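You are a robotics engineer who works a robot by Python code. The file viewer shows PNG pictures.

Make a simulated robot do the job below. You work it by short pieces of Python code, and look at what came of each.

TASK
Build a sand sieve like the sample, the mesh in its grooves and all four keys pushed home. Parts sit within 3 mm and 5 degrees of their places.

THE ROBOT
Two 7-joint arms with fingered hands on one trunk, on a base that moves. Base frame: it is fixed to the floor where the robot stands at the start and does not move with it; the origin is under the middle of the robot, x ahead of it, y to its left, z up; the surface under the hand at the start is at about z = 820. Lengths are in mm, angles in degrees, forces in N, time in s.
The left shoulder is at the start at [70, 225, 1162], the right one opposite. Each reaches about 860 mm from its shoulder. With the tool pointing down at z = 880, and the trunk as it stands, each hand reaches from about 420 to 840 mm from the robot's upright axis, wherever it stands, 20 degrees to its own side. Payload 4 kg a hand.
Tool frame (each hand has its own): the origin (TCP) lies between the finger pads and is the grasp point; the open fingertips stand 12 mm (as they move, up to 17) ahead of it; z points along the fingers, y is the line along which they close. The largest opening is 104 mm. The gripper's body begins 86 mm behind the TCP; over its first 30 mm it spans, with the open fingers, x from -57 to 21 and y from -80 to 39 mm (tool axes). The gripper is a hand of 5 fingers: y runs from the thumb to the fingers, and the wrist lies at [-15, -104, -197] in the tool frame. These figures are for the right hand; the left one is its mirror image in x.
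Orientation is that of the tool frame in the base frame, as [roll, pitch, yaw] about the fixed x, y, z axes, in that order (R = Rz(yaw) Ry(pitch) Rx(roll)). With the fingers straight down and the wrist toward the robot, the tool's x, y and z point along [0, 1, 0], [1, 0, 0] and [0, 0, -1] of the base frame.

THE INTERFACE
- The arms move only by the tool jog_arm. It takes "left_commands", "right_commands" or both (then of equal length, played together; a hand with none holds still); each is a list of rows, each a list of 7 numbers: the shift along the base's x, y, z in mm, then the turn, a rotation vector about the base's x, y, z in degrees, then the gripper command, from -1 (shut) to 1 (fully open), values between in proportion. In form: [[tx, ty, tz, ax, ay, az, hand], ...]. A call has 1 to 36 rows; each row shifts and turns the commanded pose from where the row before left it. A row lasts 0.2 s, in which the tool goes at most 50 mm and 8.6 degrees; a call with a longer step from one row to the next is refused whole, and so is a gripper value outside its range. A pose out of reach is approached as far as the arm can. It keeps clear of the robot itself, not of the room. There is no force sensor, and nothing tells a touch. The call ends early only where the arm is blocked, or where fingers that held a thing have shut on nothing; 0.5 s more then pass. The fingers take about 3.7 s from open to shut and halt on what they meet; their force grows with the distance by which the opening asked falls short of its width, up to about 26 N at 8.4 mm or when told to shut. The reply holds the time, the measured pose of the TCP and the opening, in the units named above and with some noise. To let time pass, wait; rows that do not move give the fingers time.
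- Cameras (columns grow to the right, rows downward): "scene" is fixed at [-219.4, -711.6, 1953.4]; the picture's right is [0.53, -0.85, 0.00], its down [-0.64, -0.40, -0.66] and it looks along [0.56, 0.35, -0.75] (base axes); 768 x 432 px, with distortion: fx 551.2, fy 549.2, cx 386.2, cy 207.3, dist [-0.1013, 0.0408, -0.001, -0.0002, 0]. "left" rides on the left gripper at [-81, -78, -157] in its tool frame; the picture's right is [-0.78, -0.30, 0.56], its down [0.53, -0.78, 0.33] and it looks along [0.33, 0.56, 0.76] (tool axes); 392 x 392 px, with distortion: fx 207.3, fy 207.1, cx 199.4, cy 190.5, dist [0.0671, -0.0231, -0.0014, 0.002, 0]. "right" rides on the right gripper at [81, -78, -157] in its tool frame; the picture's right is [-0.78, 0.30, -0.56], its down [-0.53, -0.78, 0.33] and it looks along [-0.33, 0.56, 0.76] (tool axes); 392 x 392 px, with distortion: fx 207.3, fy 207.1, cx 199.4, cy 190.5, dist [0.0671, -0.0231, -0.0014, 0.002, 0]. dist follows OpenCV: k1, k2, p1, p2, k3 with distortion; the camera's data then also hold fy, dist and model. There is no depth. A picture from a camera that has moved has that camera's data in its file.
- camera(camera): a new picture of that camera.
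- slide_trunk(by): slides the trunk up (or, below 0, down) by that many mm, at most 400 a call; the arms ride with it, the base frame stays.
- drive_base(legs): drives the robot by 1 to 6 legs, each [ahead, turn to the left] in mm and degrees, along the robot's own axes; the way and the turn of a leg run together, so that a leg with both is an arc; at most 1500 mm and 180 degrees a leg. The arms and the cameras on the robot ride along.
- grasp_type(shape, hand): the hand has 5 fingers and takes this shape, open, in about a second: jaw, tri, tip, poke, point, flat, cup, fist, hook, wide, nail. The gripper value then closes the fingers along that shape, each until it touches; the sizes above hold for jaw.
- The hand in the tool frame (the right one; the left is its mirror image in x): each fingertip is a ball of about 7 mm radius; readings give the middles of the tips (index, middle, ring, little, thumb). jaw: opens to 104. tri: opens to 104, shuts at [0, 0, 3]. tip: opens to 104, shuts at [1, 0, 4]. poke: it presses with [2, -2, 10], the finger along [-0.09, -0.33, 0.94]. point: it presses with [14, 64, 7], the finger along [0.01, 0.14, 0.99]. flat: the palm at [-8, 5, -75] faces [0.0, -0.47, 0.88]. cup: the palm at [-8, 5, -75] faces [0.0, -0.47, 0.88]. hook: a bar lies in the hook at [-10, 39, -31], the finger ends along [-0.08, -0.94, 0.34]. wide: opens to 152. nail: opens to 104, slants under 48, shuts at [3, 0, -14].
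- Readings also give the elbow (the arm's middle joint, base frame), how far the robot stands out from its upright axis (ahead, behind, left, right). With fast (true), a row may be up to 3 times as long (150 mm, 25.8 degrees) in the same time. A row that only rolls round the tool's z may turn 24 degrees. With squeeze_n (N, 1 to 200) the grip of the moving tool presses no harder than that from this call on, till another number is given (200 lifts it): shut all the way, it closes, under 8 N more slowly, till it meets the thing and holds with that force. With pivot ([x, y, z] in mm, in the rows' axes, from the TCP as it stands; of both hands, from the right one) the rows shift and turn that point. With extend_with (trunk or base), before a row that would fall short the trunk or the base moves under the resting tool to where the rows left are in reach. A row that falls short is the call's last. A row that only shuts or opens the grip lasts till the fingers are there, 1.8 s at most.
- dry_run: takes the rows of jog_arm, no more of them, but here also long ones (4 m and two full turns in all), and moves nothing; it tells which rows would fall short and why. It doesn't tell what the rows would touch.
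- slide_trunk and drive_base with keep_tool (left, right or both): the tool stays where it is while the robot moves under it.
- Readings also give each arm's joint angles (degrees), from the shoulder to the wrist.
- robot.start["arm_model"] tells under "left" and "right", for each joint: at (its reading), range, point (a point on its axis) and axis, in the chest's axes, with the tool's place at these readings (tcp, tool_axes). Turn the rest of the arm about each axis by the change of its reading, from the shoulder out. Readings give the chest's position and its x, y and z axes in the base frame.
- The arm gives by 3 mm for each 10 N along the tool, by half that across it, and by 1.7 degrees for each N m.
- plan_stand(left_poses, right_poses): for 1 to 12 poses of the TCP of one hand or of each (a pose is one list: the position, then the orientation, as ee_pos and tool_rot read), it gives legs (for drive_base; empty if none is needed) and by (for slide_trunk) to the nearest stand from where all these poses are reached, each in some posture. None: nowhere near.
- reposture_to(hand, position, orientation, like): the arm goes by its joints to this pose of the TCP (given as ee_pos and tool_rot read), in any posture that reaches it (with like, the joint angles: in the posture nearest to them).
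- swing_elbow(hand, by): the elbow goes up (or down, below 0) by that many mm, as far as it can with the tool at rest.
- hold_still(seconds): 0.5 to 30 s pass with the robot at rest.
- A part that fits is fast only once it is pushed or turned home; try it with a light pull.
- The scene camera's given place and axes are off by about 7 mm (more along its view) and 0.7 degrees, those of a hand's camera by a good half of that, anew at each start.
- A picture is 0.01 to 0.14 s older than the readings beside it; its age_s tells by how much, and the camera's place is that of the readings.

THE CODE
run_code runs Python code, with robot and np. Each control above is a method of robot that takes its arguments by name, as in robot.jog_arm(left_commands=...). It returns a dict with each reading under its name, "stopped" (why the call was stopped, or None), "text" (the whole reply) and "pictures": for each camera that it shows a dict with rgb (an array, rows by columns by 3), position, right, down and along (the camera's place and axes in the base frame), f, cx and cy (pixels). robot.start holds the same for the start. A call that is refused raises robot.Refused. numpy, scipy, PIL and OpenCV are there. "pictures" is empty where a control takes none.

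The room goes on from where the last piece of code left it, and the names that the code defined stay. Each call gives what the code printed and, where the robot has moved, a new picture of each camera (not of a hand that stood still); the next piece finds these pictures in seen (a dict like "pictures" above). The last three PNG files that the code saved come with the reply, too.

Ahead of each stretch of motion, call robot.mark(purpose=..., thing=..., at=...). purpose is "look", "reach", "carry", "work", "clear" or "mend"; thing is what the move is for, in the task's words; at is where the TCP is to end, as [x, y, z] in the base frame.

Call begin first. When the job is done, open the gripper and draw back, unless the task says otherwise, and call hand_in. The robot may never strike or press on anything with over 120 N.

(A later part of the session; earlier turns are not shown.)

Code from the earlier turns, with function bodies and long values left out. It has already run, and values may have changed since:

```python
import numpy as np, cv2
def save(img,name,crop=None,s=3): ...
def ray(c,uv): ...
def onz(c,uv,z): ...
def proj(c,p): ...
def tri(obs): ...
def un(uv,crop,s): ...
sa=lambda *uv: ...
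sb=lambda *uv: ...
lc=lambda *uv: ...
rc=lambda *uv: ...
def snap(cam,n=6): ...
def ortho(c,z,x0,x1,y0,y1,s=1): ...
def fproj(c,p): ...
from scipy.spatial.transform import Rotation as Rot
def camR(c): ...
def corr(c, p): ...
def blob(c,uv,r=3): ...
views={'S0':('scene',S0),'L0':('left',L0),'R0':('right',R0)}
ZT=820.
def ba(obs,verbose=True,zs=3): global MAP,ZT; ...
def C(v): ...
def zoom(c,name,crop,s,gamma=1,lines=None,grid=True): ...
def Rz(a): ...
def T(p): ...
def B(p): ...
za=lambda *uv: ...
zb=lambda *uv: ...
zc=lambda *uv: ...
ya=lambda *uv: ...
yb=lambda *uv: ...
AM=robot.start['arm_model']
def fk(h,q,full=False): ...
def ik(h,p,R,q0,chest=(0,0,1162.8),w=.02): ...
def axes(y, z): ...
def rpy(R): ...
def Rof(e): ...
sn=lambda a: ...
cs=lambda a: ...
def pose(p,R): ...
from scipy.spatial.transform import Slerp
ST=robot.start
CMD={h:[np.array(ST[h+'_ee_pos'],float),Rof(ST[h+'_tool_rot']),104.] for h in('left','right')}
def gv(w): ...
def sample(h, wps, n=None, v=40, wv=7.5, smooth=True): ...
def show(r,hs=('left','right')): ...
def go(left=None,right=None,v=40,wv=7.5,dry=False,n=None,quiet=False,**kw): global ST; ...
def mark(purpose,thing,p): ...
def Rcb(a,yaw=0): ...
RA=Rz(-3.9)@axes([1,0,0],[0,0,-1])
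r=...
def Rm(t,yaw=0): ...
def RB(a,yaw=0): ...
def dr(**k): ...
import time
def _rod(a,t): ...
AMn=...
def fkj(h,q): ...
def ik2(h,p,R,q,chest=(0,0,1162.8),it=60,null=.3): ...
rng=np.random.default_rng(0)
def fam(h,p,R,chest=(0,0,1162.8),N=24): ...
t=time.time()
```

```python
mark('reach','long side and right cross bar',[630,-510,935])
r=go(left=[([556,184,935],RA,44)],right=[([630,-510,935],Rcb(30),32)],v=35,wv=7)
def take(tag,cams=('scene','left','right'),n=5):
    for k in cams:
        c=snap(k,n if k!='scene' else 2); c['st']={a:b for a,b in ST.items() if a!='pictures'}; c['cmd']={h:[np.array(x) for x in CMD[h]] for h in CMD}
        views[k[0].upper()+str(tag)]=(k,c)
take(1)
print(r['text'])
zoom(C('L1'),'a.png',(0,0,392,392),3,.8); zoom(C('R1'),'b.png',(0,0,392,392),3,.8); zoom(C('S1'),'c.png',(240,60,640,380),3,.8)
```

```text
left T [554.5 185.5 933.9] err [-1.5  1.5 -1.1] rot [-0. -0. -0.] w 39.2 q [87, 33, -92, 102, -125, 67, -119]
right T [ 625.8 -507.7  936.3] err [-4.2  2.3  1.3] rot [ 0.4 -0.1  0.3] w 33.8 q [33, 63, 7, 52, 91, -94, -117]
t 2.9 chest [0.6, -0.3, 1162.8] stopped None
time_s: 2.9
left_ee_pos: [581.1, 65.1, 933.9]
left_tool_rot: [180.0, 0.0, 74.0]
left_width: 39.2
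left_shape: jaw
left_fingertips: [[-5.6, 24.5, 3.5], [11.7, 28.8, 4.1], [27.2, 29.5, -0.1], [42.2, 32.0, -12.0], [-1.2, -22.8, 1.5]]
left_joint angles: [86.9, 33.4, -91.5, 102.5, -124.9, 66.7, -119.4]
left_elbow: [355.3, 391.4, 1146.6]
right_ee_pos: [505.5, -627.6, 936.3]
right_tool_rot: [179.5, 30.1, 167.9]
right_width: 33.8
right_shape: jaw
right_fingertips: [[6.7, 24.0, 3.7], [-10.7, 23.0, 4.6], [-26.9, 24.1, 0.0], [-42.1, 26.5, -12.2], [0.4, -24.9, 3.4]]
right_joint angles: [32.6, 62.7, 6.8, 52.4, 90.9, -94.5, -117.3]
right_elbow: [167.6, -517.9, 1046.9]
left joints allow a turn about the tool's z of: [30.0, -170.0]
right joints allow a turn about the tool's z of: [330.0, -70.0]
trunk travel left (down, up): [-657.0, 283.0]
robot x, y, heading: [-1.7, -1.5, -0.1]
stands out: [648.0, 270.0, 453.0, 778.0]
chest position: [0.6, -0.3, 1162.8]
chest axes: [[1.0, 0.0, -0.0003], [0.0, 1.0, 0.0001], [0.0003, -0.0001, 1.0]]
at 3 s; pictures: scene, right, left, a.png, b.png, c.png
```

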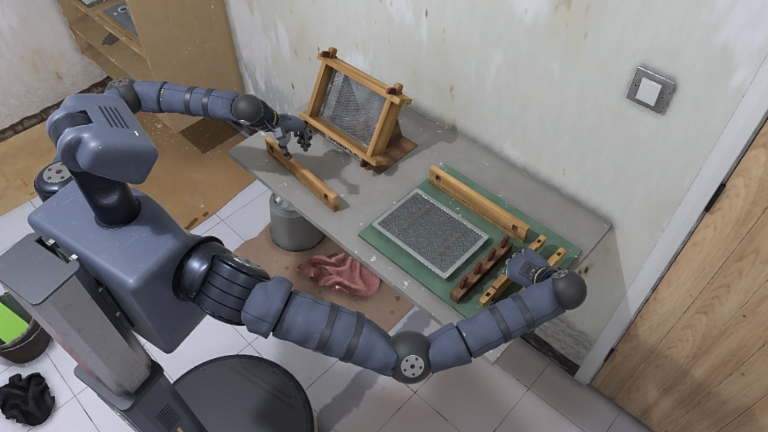

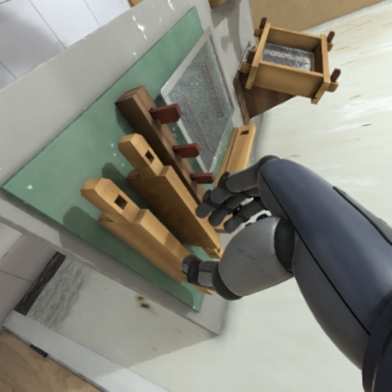

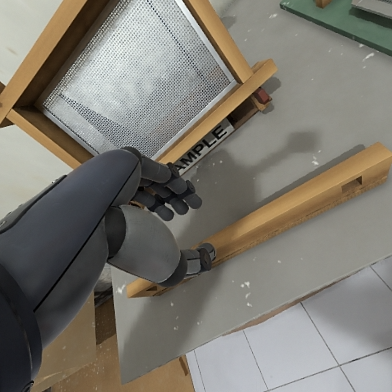

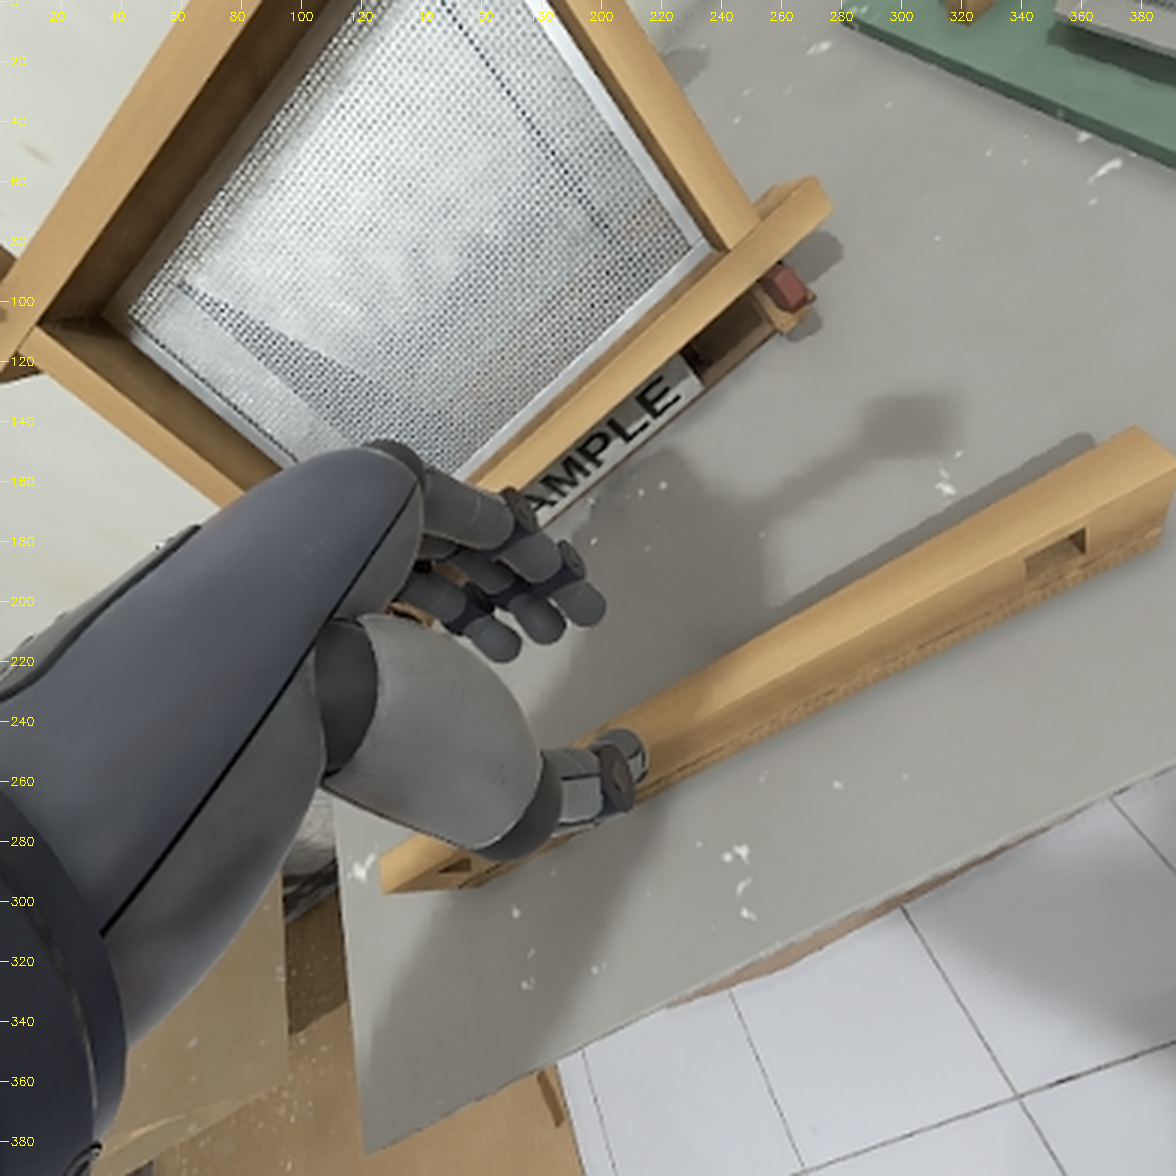

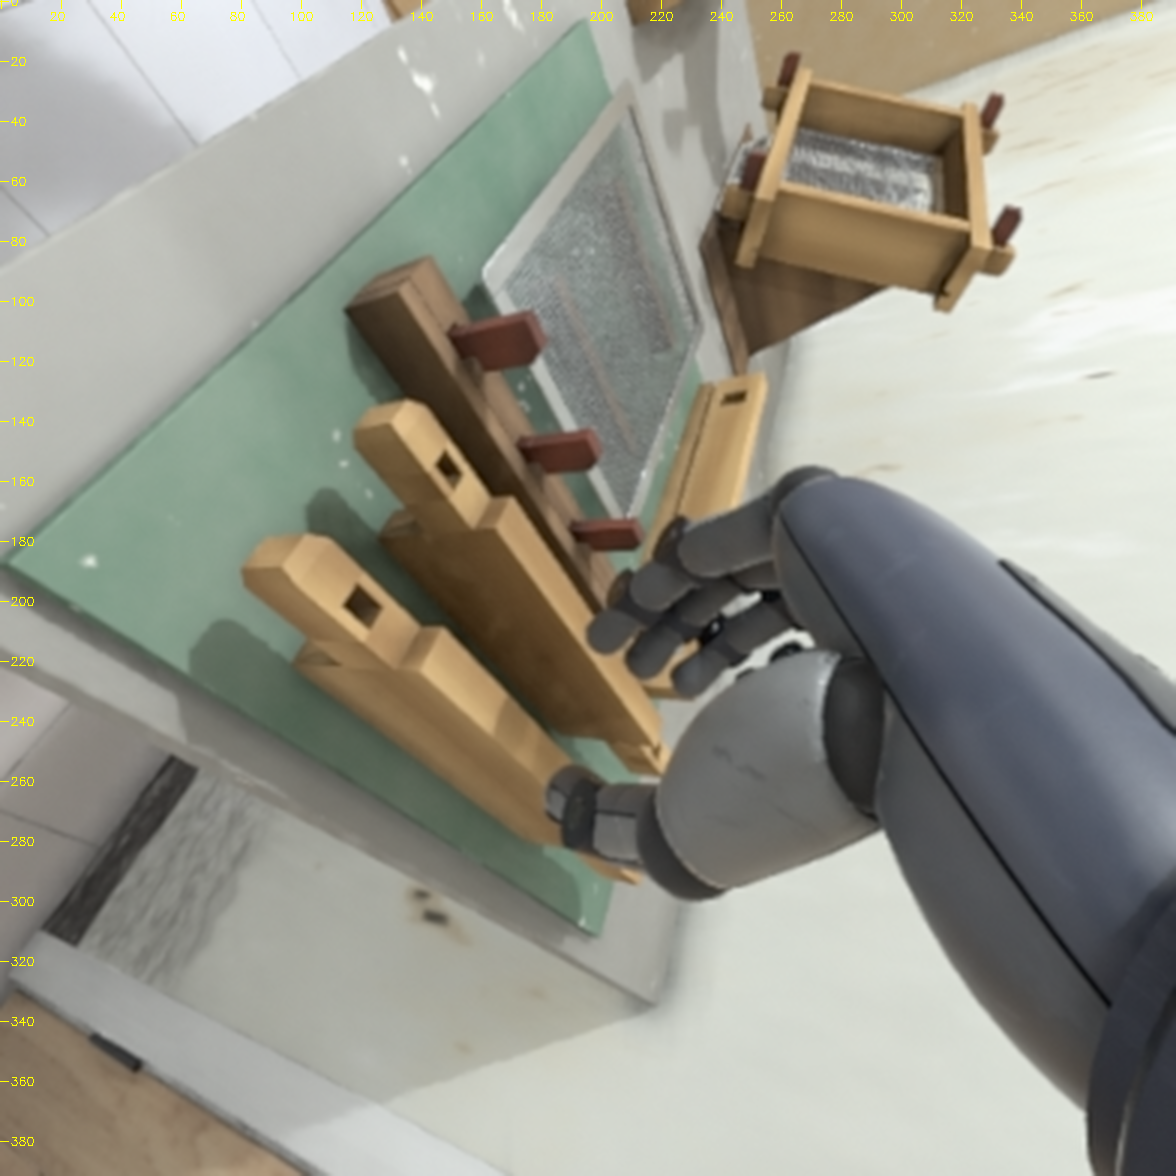

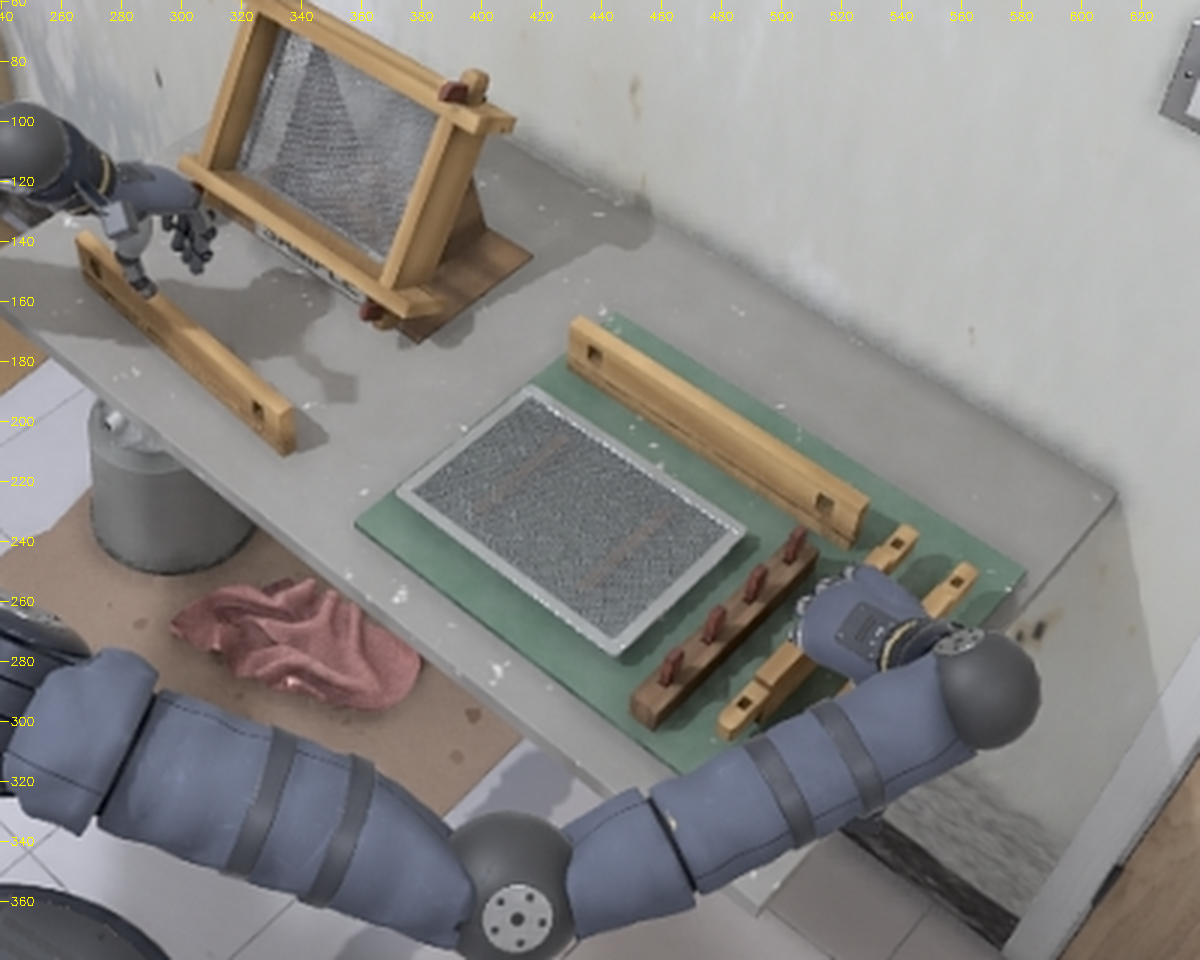

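```python
take(1,('right','left'),10)
zoom(C('R1'),'a.png',(70,120,230,280),8,.55); zoom(C('R1'),'b.png',(225,10,345,130),10,.7); zoom(C('L1'),'c.png',(270,130,392,240),10,.8)
print(views['R1'][1]['position'],seen['right']['position'], np.array(ST['right_ee_pos'])+Rof(ST['right_tool_rot'])@[81,-78,-157])
```

```text
[ 344.  -674.2 1031.9] [ 344.  -674.2 1031.9] [ 343.7 -674.1 1030.9]
at 3 s; pictures: a.png, b.png, c.png
```

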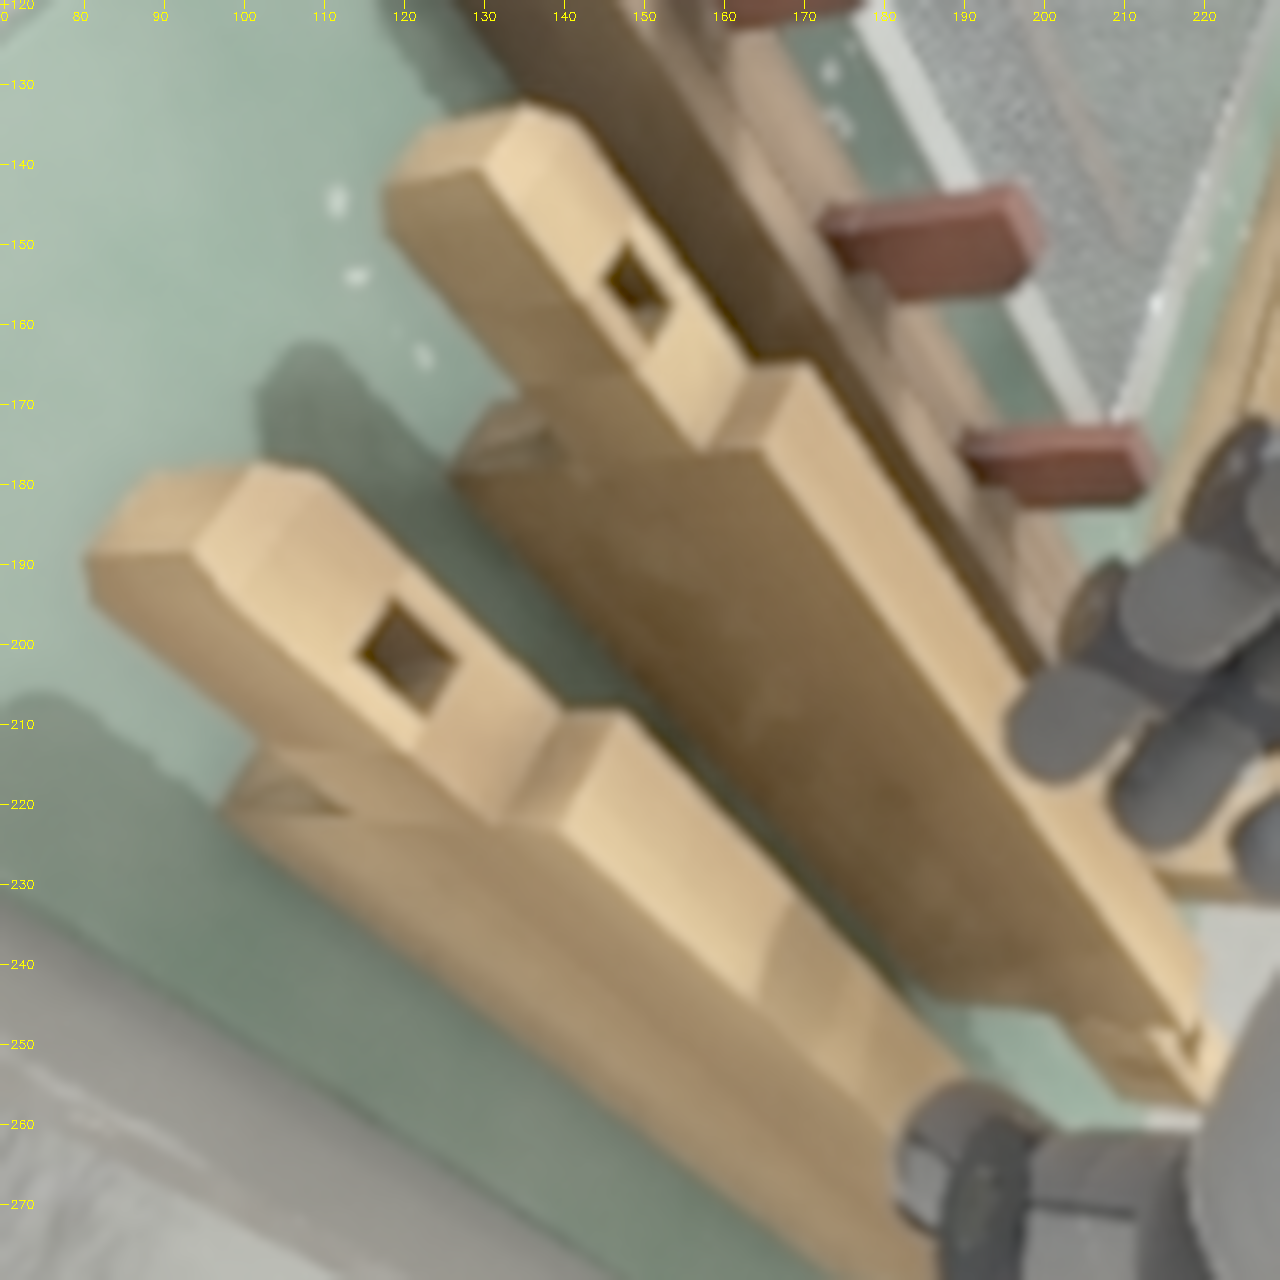

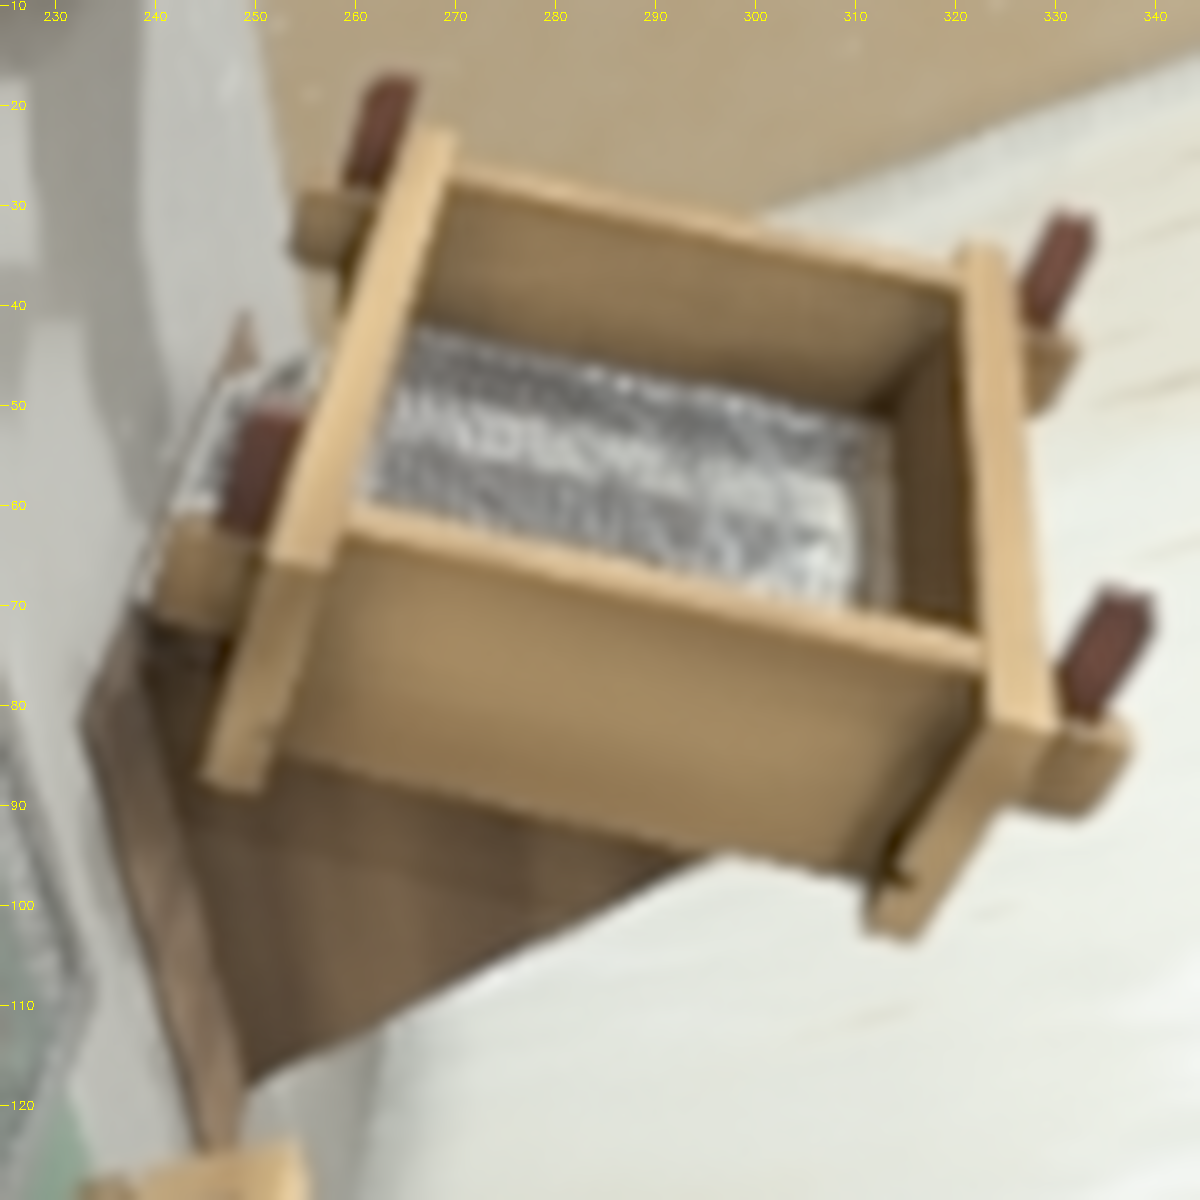

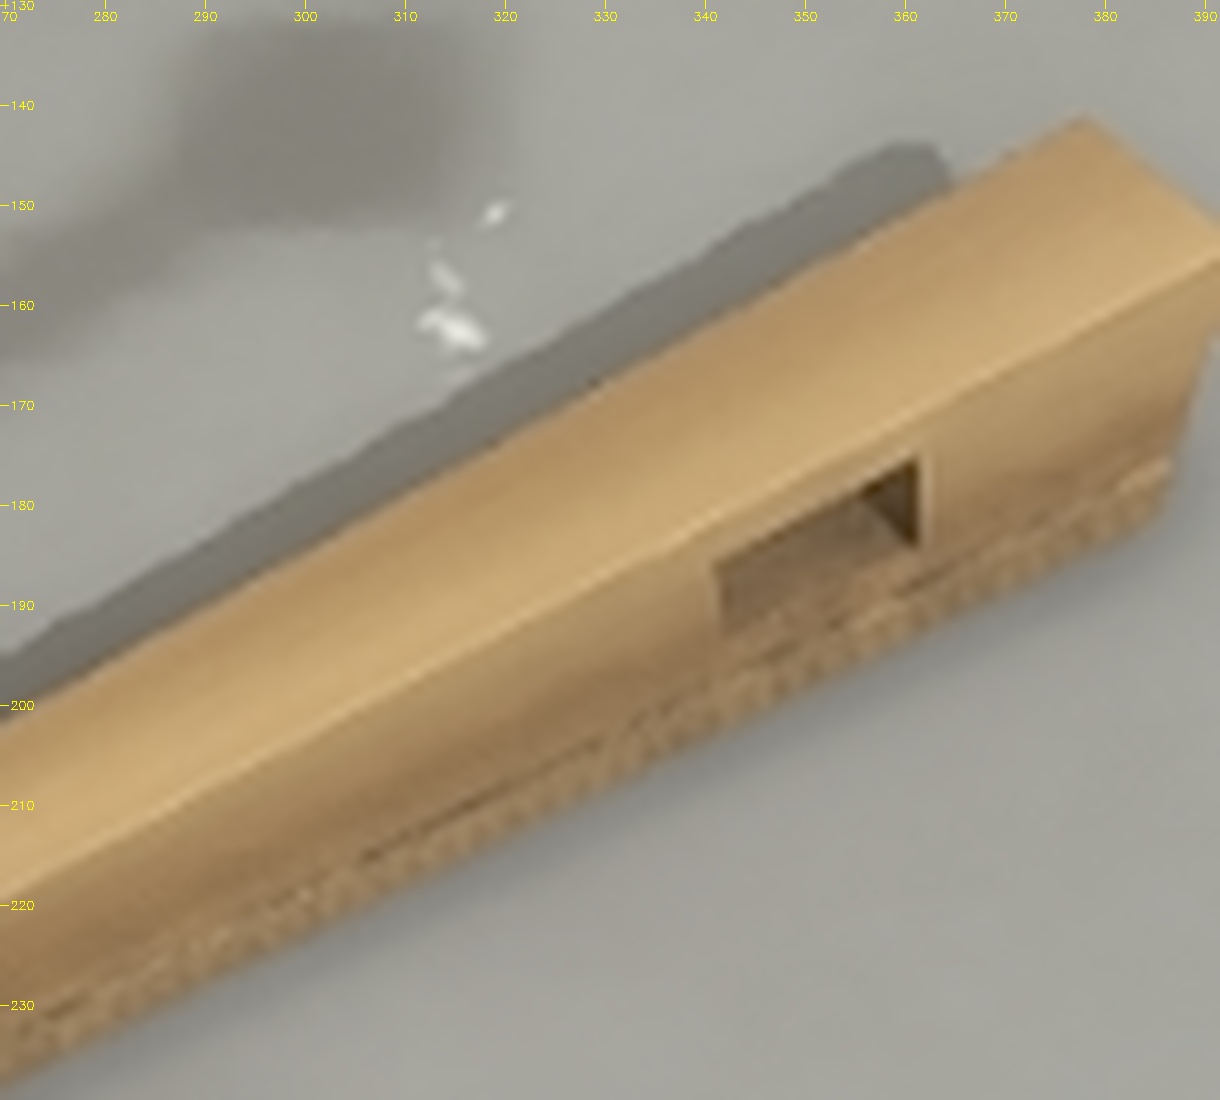

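```python
def spots(c,thr=9):
    g=c['rgbf'].min(2); bg=cv2.medianBlur(np.clip(g,0,255).astype(np.uint8),11).astype(np.float32); d=cv2.GaussianBlur(g-bg,(0,0),.6)
    n,lab,st,ce=cv2.connectedComponentsWithStats((d>thr).astype(np.uint8)); out=[]
    for i in range(1,n):
        x,y,w,h,a=st[i]
        if a<2 or max(w,h)>14 or x<4 or y<4 or x+w>g.shape[1]-4 or y+h>g.shape[0]-4: continue
        ring=c['rgbf'][y-3:y+h+3,x-3:x+w+3]; ring=np.r_[ring[0],ring[-1],ring[:,0],ring[:,-1]]
        if (np.percentile(ring,80,axis=0)-np.percentile(ring,5,axis=0)).max()>16: continue
        m=(lab==i)*np.clip(d-thr/2,0,None); Y,X=np.nonzero(m); ww=m[Y,X]
        out.append([(X*ww).sum()/ww.sum(),(Y*ww).sum()/ww.sum(),ww.sum()])
    return np.array(out).reshape(-1,3)
def onmat(p): return 525<p[0]<887 and -537<p[1]<-77
for v in views:
    c=C(v); sp=spots(c); o=[]
    for s in sp:
        if ray(c,s[:2])[1][2]>-.2: continue
        p=T(onz(c,s[:2],ZT))
        if 478<p[0]<1020 and -550<p[1]<448: o.append((round(p[0]),round(p[1]),round(s[0]),round(s[1])))
    print(v,sorted(o,key=lambda a:a[1]))
zoom(C('L1'),'a.png',(150,0,300,140),8,.8); zoom(C('L1'),'b.png',(0,40,130,180),8,.7); zoom(C('S1'),'c.png',(295,40,425,180),8,.8)
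```

```text
S0 [(495, -532, 491, 351), (867, -513, 570, 250), (506, -211, 390, 268), (785, -204, 458, 206), (974, -164, 487, 164), (737, -98, 417, 196), (675, -68, 394, 202), (991, 34, 439, 131), (958, 84, 420, 129), (963, 152, 405, 119), (513, 209, 285, 183), (644, 361, 286, 137), (656, 384, 285, 132), (672, 386, 288, 129), (642, 390, 280, 133), (670, 406, 284, 127), (683, 429, 282, 122)]
L0 [(1020, -263, 370, 24), (973, -163, 329, 64), (975, -152, 324, 66), (558, -55, 358, 240), (667, -54, 331, 188), (579, -35, 340, 231), (478, -8, 349, 293), (991, 35, 252, 105), (951, 59, 247, 119), (691, 156, 236, 209), (518, 160, 251, 282), (697, 168, 231, 209), (692, 207, 219, 215), (523, 253, 214, 286)]
R0 [(495, -532, 189, 322), (526, -499, 185, 297), (921, -474, 240, 175), (566, -445, 176, 264), (657, -320, 158, 197), (615, -320, 147, 209), (625, -318, 148, 205), (603, -317, 142, 212), (634, -314, 150, 201), (592, -314, 138, 215), (647, -311, 152, 197), (598, -310, 138, 212), (605, -308, 139, 209), (654, -301, 151, 192), (598, -275, 125, 201), (488, -275, 82, 243), (609, -262, 124, 193), (623, -240, 120, 181), (631, -233, 121, 177), (640, -227, 121, 172), (617, -227, 114, 179), (610, -222, 109, 180), (596, -214, 101, 181), (488, -214, 52, 221), (669, -211, 124, 160), (671, -200, 121, 156), (679, -187, 119, 150), (973, -164, 179, 93), (976, -154, 177, 90), (506, -143, 24, 185), (712, -142, 113, 128), (619, -129, 74, 144), (678, -120, 93, 127), (644, -120, 81, 134), (645, -114, 78, 132), (636, -108, 72, 132), (558, -55, 7, 129), (578, -34, 8, 115), (991, 34, 132, 35), (1019, 62, 130, 25), (959, 85, 110, 21)]
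S1 [(867, -513, 570, 250), (701, -224, 444, 227), (626, -204, 420, 239), (615, -190, 413, 239), (631, -169, 411, 231), (974, -163, 487, 164), (976, -153, 484, 162), (635, -142, 404, 225), (693, -124, 414, 209), (991, 34, 439, 131), (958, 84, 420, 129), (962, 152, 405, 119), (691, 155, 343, 161), (513, 209, 285, 183)]
L1 [(707, -57, 341, 53), (667, -55, 364, 67), (726, -53, 329, 51), (800, -52, 296, 35), (906, -21, 248, 30), (705, -14, 312, 79), (891, -6, 245, 40), (509, 138, 301, 258), (692, 156, 221, 161), (518, 160, 279, 261), (698, 169, 213, 164), (664, 181, 215, 182), (533, 186, 253, 259), (692, 207, 197, 180), (513, 210, 245, 284), (502, 215, 247, 295), (493, 218, 248, 304), (524, 224, 233, 281), (545, 301, 184, 290), (519, 325, 177, 317), (538, 328, 172, 304), (509, 332, 175, 328)]
R1 [(536, -523, 29, 187), (566, -434, 112, 145), (487, -273, 134, 18), (509, -269, 145, 36), (498, -267, 141, 27), (607, -238, 183, 92), (505, -210, 160, 19), (611, -196, 191, 83), (621, -176, 197, 83)]
at 3 s; pictures: a.png, b.png, c.png
```

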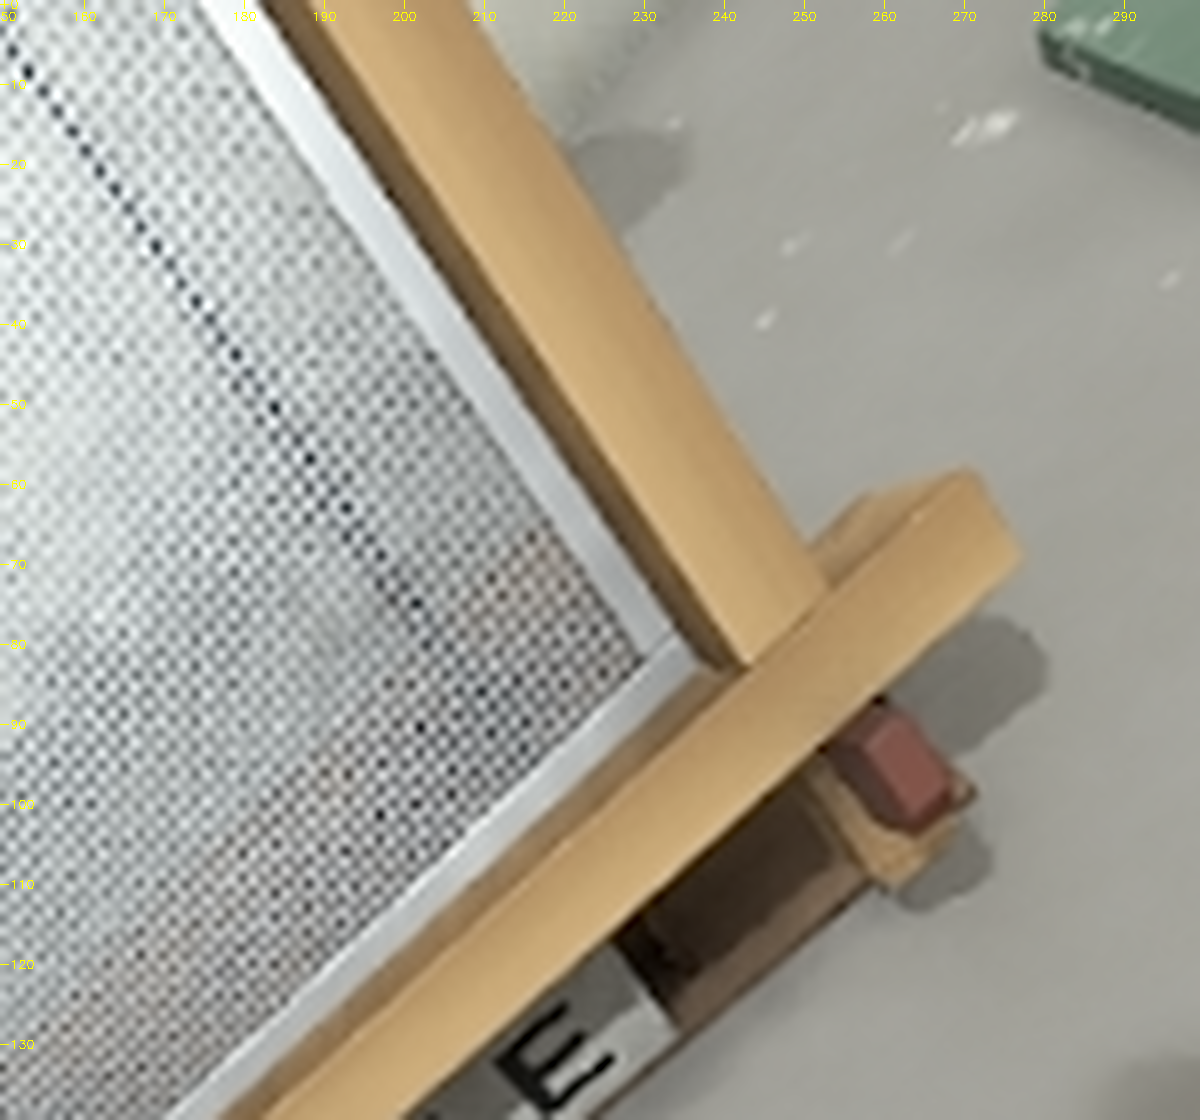

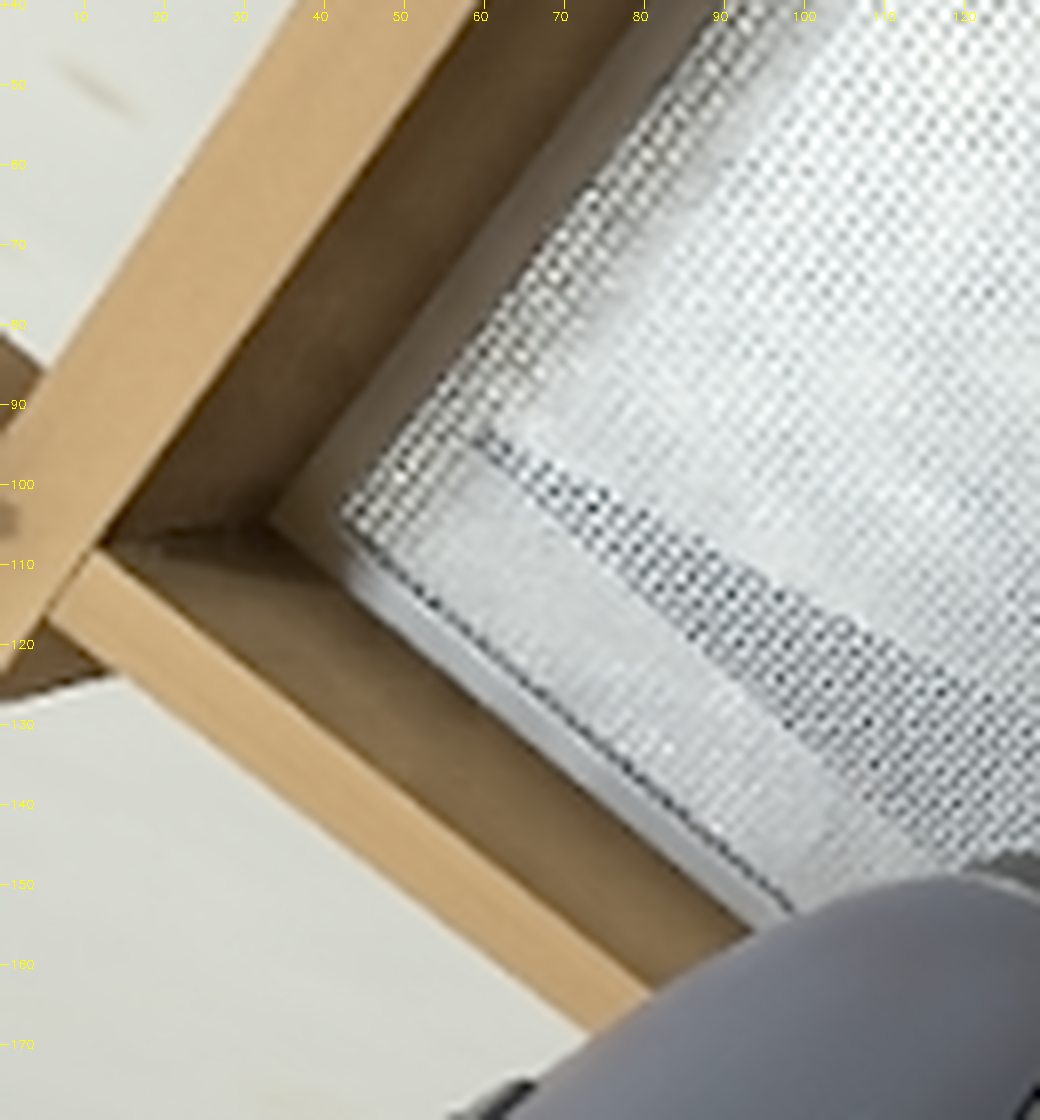

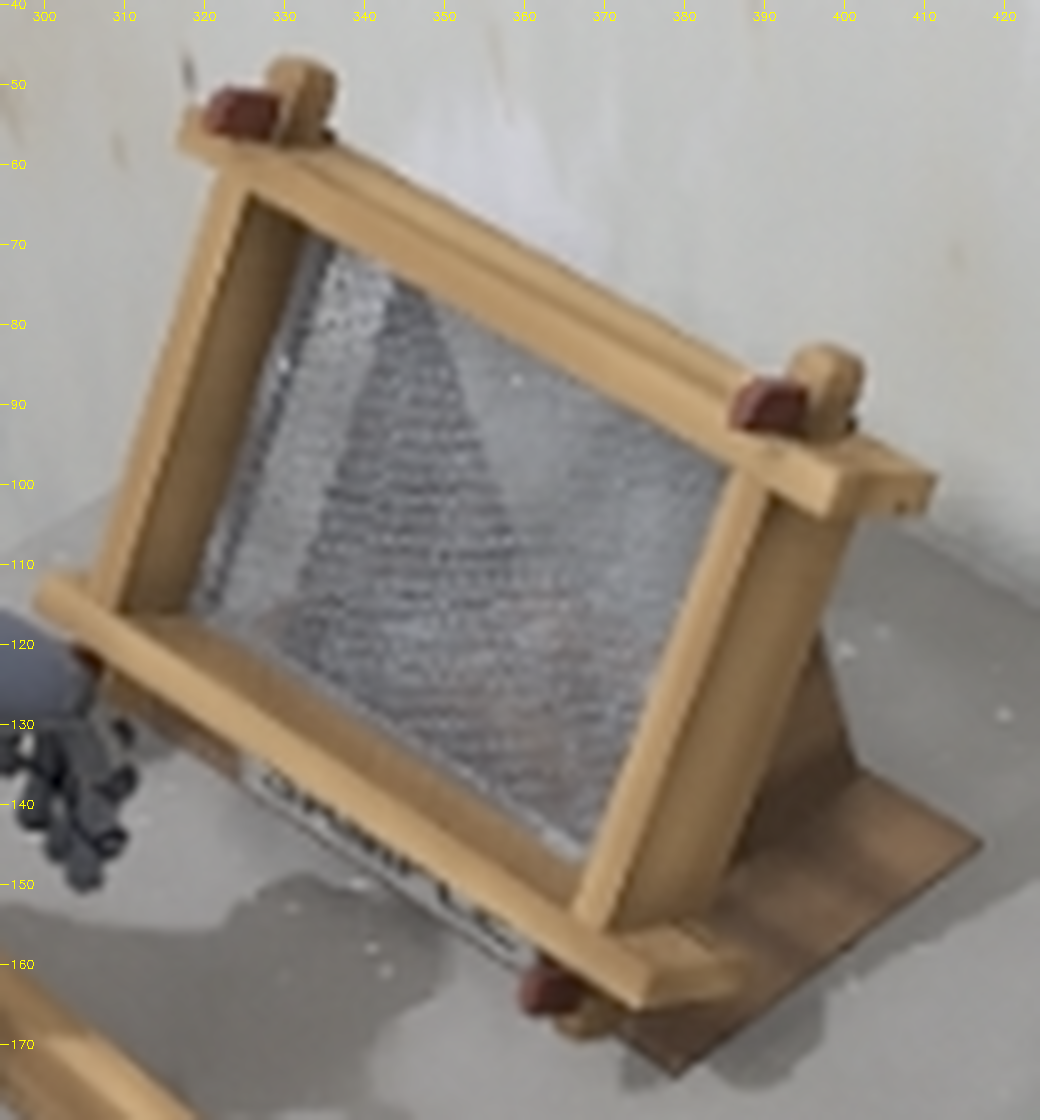

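```python
obs=[];ontable=set()
SP=[(495,-532),(506,-211),(974,-163),(975,-153),(991,34),(958,84),(513,209),(558,-55),(667,-54),(579,-35),(691,156),(518,160),(697,168),(692,207),(488,-274),(498,-267)]
SM=[(536,-523),(566,-440),(867,-513)]
def addspots(v,tol=3.5):
    c=C(v)
    for s in spots(c,7):
        if ray(c,s[:2])[1][2]>-.2: continue
        p=T(onz(c,s[:2],ZT)); d=np.linalg.norm(np.array(SP)-p[:2],axis=1); i=d.argmin()
        if d[i]<tol: obs.append(('p%d'%i,v,s[:2],.3)); ontable.add('p%d'%i)
for v in ['S0','L0','R0','L1','R1']: addspots(v)
ra=lambda *uv:un(uv,(70,120),8); r3=lambda *uv:un(uv,(0,0),3); rb=lambda *uv:un(uv,(225,10),10); la=lambda *uv:un(uv,(150,0),8); lb=lambda *uv:un(uv,(0,40),8); ld=lambda *uv:un(uv,(270,130),10)
man=dict(mortBl=dict(S0=sb(441,143),L0=lc(890,211),R0=rc(631,220),R1=r3(734,398)),
hole1=dict(S0=za(482,795),R0=zc(614,898),R1=ra(637,290)),hole2=dict(S0=za(686,944),R1=ra(410,655)),
c1topNR=dict(S0=za(564,735),R0=zc(716,825),R1=ra(762,448)),c1topNL=dict(S0=za(519,700),R0=zc(658,775),R1=ra(806,364)),
c2topNR=dict(S0=za(768,884),R1=ra(565,826)),c2topNL=dict(S0=za(721,847),R1=ra(625,711)),
c1botNR=dict(S0=za(531,866),R1=ra(450,472)),c2botNR=dict(S0=za(735,1010),R1=ra(218,805)),
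matFR=dict(S0=sb(1162,502),R1=r3(599,936)),tabFR=dict(S0=sb(1312,370),R1=r3(657,1004)),
mspot=dict(S0=za(377,916),R0=zc(416,945),R1=ra(337,202)),mspot2=dict(R0=zc(455,927),R1=ra(357,276)),
sLowR=dict(S0=ya(640,1008),L0=yb(1037,778),R1=rb(274,560),L1=la(1024,555)),
sTopR=dict(S0=ya(828,518),L0=yb(742,198),R1=rb(992,720)),
sInBR=dict(S0=ya(574,915),L0=yb(890,785),L1=la(748,664)),sInTL=dict(S0=ya(250,190),L1=lb(103,545)),
tabNL=dict(S0=sa(35,605),L0=lc(143,1023),L1=r3(366,1154)),
meshFR=dict(S0=za(492,213),R0=zc(532,72),R1=ra(1112,475)),meshNR=dict(S0=za(42,638),R0=zc(82,637),R1=r3(481,273)),
)
for n,d in man.items():
    for v,uv in d.items(): obs.append((n,v,np.array(uv),.5))
from collections import Counter
cnt=Counter(o[0] for o in obs); obs=[o for o in obs if cnt[o[0]]>1]
ba(obs)
for n in man: print(n,T(MAP[n]))
```

```text
scene [-0.34, 0.39, 0.87, 1.32, 0.15, -16.26]
left [-0.17, 0.12, 0.16, 2.66, 1.54, 1.04]
right [0.24, -0.03, 0.23, -2.15, -2.9, 1.36]
ZT 822.0900247949968
[('p5', 'S0', 0.0), ('p4', 'S0', 0.1), ('p13', 'S0', 0.2), ('p2', 'S0', 0.3), ('p6', 'S0', 0.1), ('p11', 'S0', 0.2), ('p0', 'S0', 0.2), ('p2', 'L0', 0.4), ('p4', 'L0', 0.4), ('p8', 'L0', 0.4), ('p12', 'L0', 0.1), ('p10', 'L0', 0.1), ('p13', 'L0', 0.1), ('p9', 'L0', 0.4), ('p7', 'L0', 0.1), ('p11', 'L0', 0.1), ('p5', 'R0', 0.0), ('p4', 'R0', 0.3), ('p2', 'R0', 0.3), ('p8', 'R0', 0.2), ('p9', 'R0', 0.2), ('p7', 'R0', 0.1), ('p0', 'R0', 0.1), ('p8', 'L1', 0.3), ('p10', 'L1', 0.1), ('p12', 'L1', 0.1), ('p13', 'L1', 0.1), ('p11', 'L1', 0.0), ('p6', 'L1', 0.0), ('mortBl', 'S0', 0.1), ('mortBl', 'L0', 0.2), ('mortBl', 'R0', 0.1), ('mortBl', 'R1', 0.2), ('hole1', 'S0', 0.3), ('hole1', 'R0', 0.1), ('hole1', 'R1', 0.1), ('hole2', 'S0', 0.0), ('hole2', 'R1', 0.0), ('c1topNR', 'S0', 0.5), ('c1topNR', 'R0', 0.0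), ('c1topNR', 'R1', 0.2), ('c1topNL', 'S0', 0.8), ('c1topNL', 'R0', 0.4), ('c1topNL', 'R1', 0.3), ('c2topNR', 'S0', 0.7), ('c2topNR', 'R1', 0.2), ('c2topNL', 'S0', 0.1), ('c2topNL', 'R1', 0.0), ('c1botNR', 'S0', 0.2), ('c1botNR', 'R1', 0.1), ('c2botNR', 'S0', 0.4), ('c2botNR', 'R1', 0.2), ('matFR', 'S0', 0.3), ('matFR', 'R1', 0.2), ('tabFR', 'S0', 0.2), ('tabFR', 'R1', 0.2), ('mspot', 'S0', 0.2), ('mspot', 'R0', 0.1), ('mspot', 'R1', 0.1), ('mspot2', 'R0', 0.1), ('mspot2', 'R1', 0.0), ('sLowR', 'S0', 0.2), ('sLowR', 'L0', 1.1), ('sLowR', 'R1', 0.3), ('sLowR', 'L1', 0.2), ('sTopR', 'S0', 0.3), ('sTopR', 'L0', 0.2), ('sTopR', 'R1', 0.4), ('sInBR', 'S0', 0.3), ('sInBR', 'L0', 0.4), ('sInBR', 'L1', 0.2), ('sInTL', 'S0', 0.0), ('sInTL', 'L1', 0.0), ('tabNL', 'S0', 0.2), ('tabNL', 'L0', 0.2), ('tabNL', 'L1', 0.1), ('meshFR', 'S0', 0.7), ('meshFR', 'R0', 0.6), ('meshFR', 'R1', 1.1), ('meshNR', 'S0', 0.5), ('meshNR', 'R0', 0.2), ('meshNR', 'R1', 0.1)]
mortBl [ 791.5 -124.   869.5]
hole1 [ 574.9 -452.5  882.3]
hole2 [ 573.3 -511.4  884.8]
c1topNR [ 596.7 -460.1  891.8]
c1topNL [ 596.9 -444.6  891.6]
c2topNR [ 593.4 -519.4  895.8]
c2topNL [ 592.  -505.4  897.5]
c1botNR [ 596.3 -460.5  834.5]
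c2botNR [ 591.6 -520.5  840.9]
matFR [ 879.7 -538.6  830.7]
tabFR [1023.  -553.2  821.2]
mspot [ 561.  -441.5  831.4]
mspot2 [ 569.5 -447.3  831.2]
sLowR [695.3  26.9 886.4]
sTopR [ 789.6   27.2 1047.2]
sInBR [702.8  66.2 900.9]
sInTL [ 787.   306.8 1047.7]
tabNL [480.3 449.3 822.8]
meshFR [ 733.9 -340.8  853.3]
meshNR [ 557.1 -341.2  852.6]
at 3 s; pictures: none, as the robot has not moved
```

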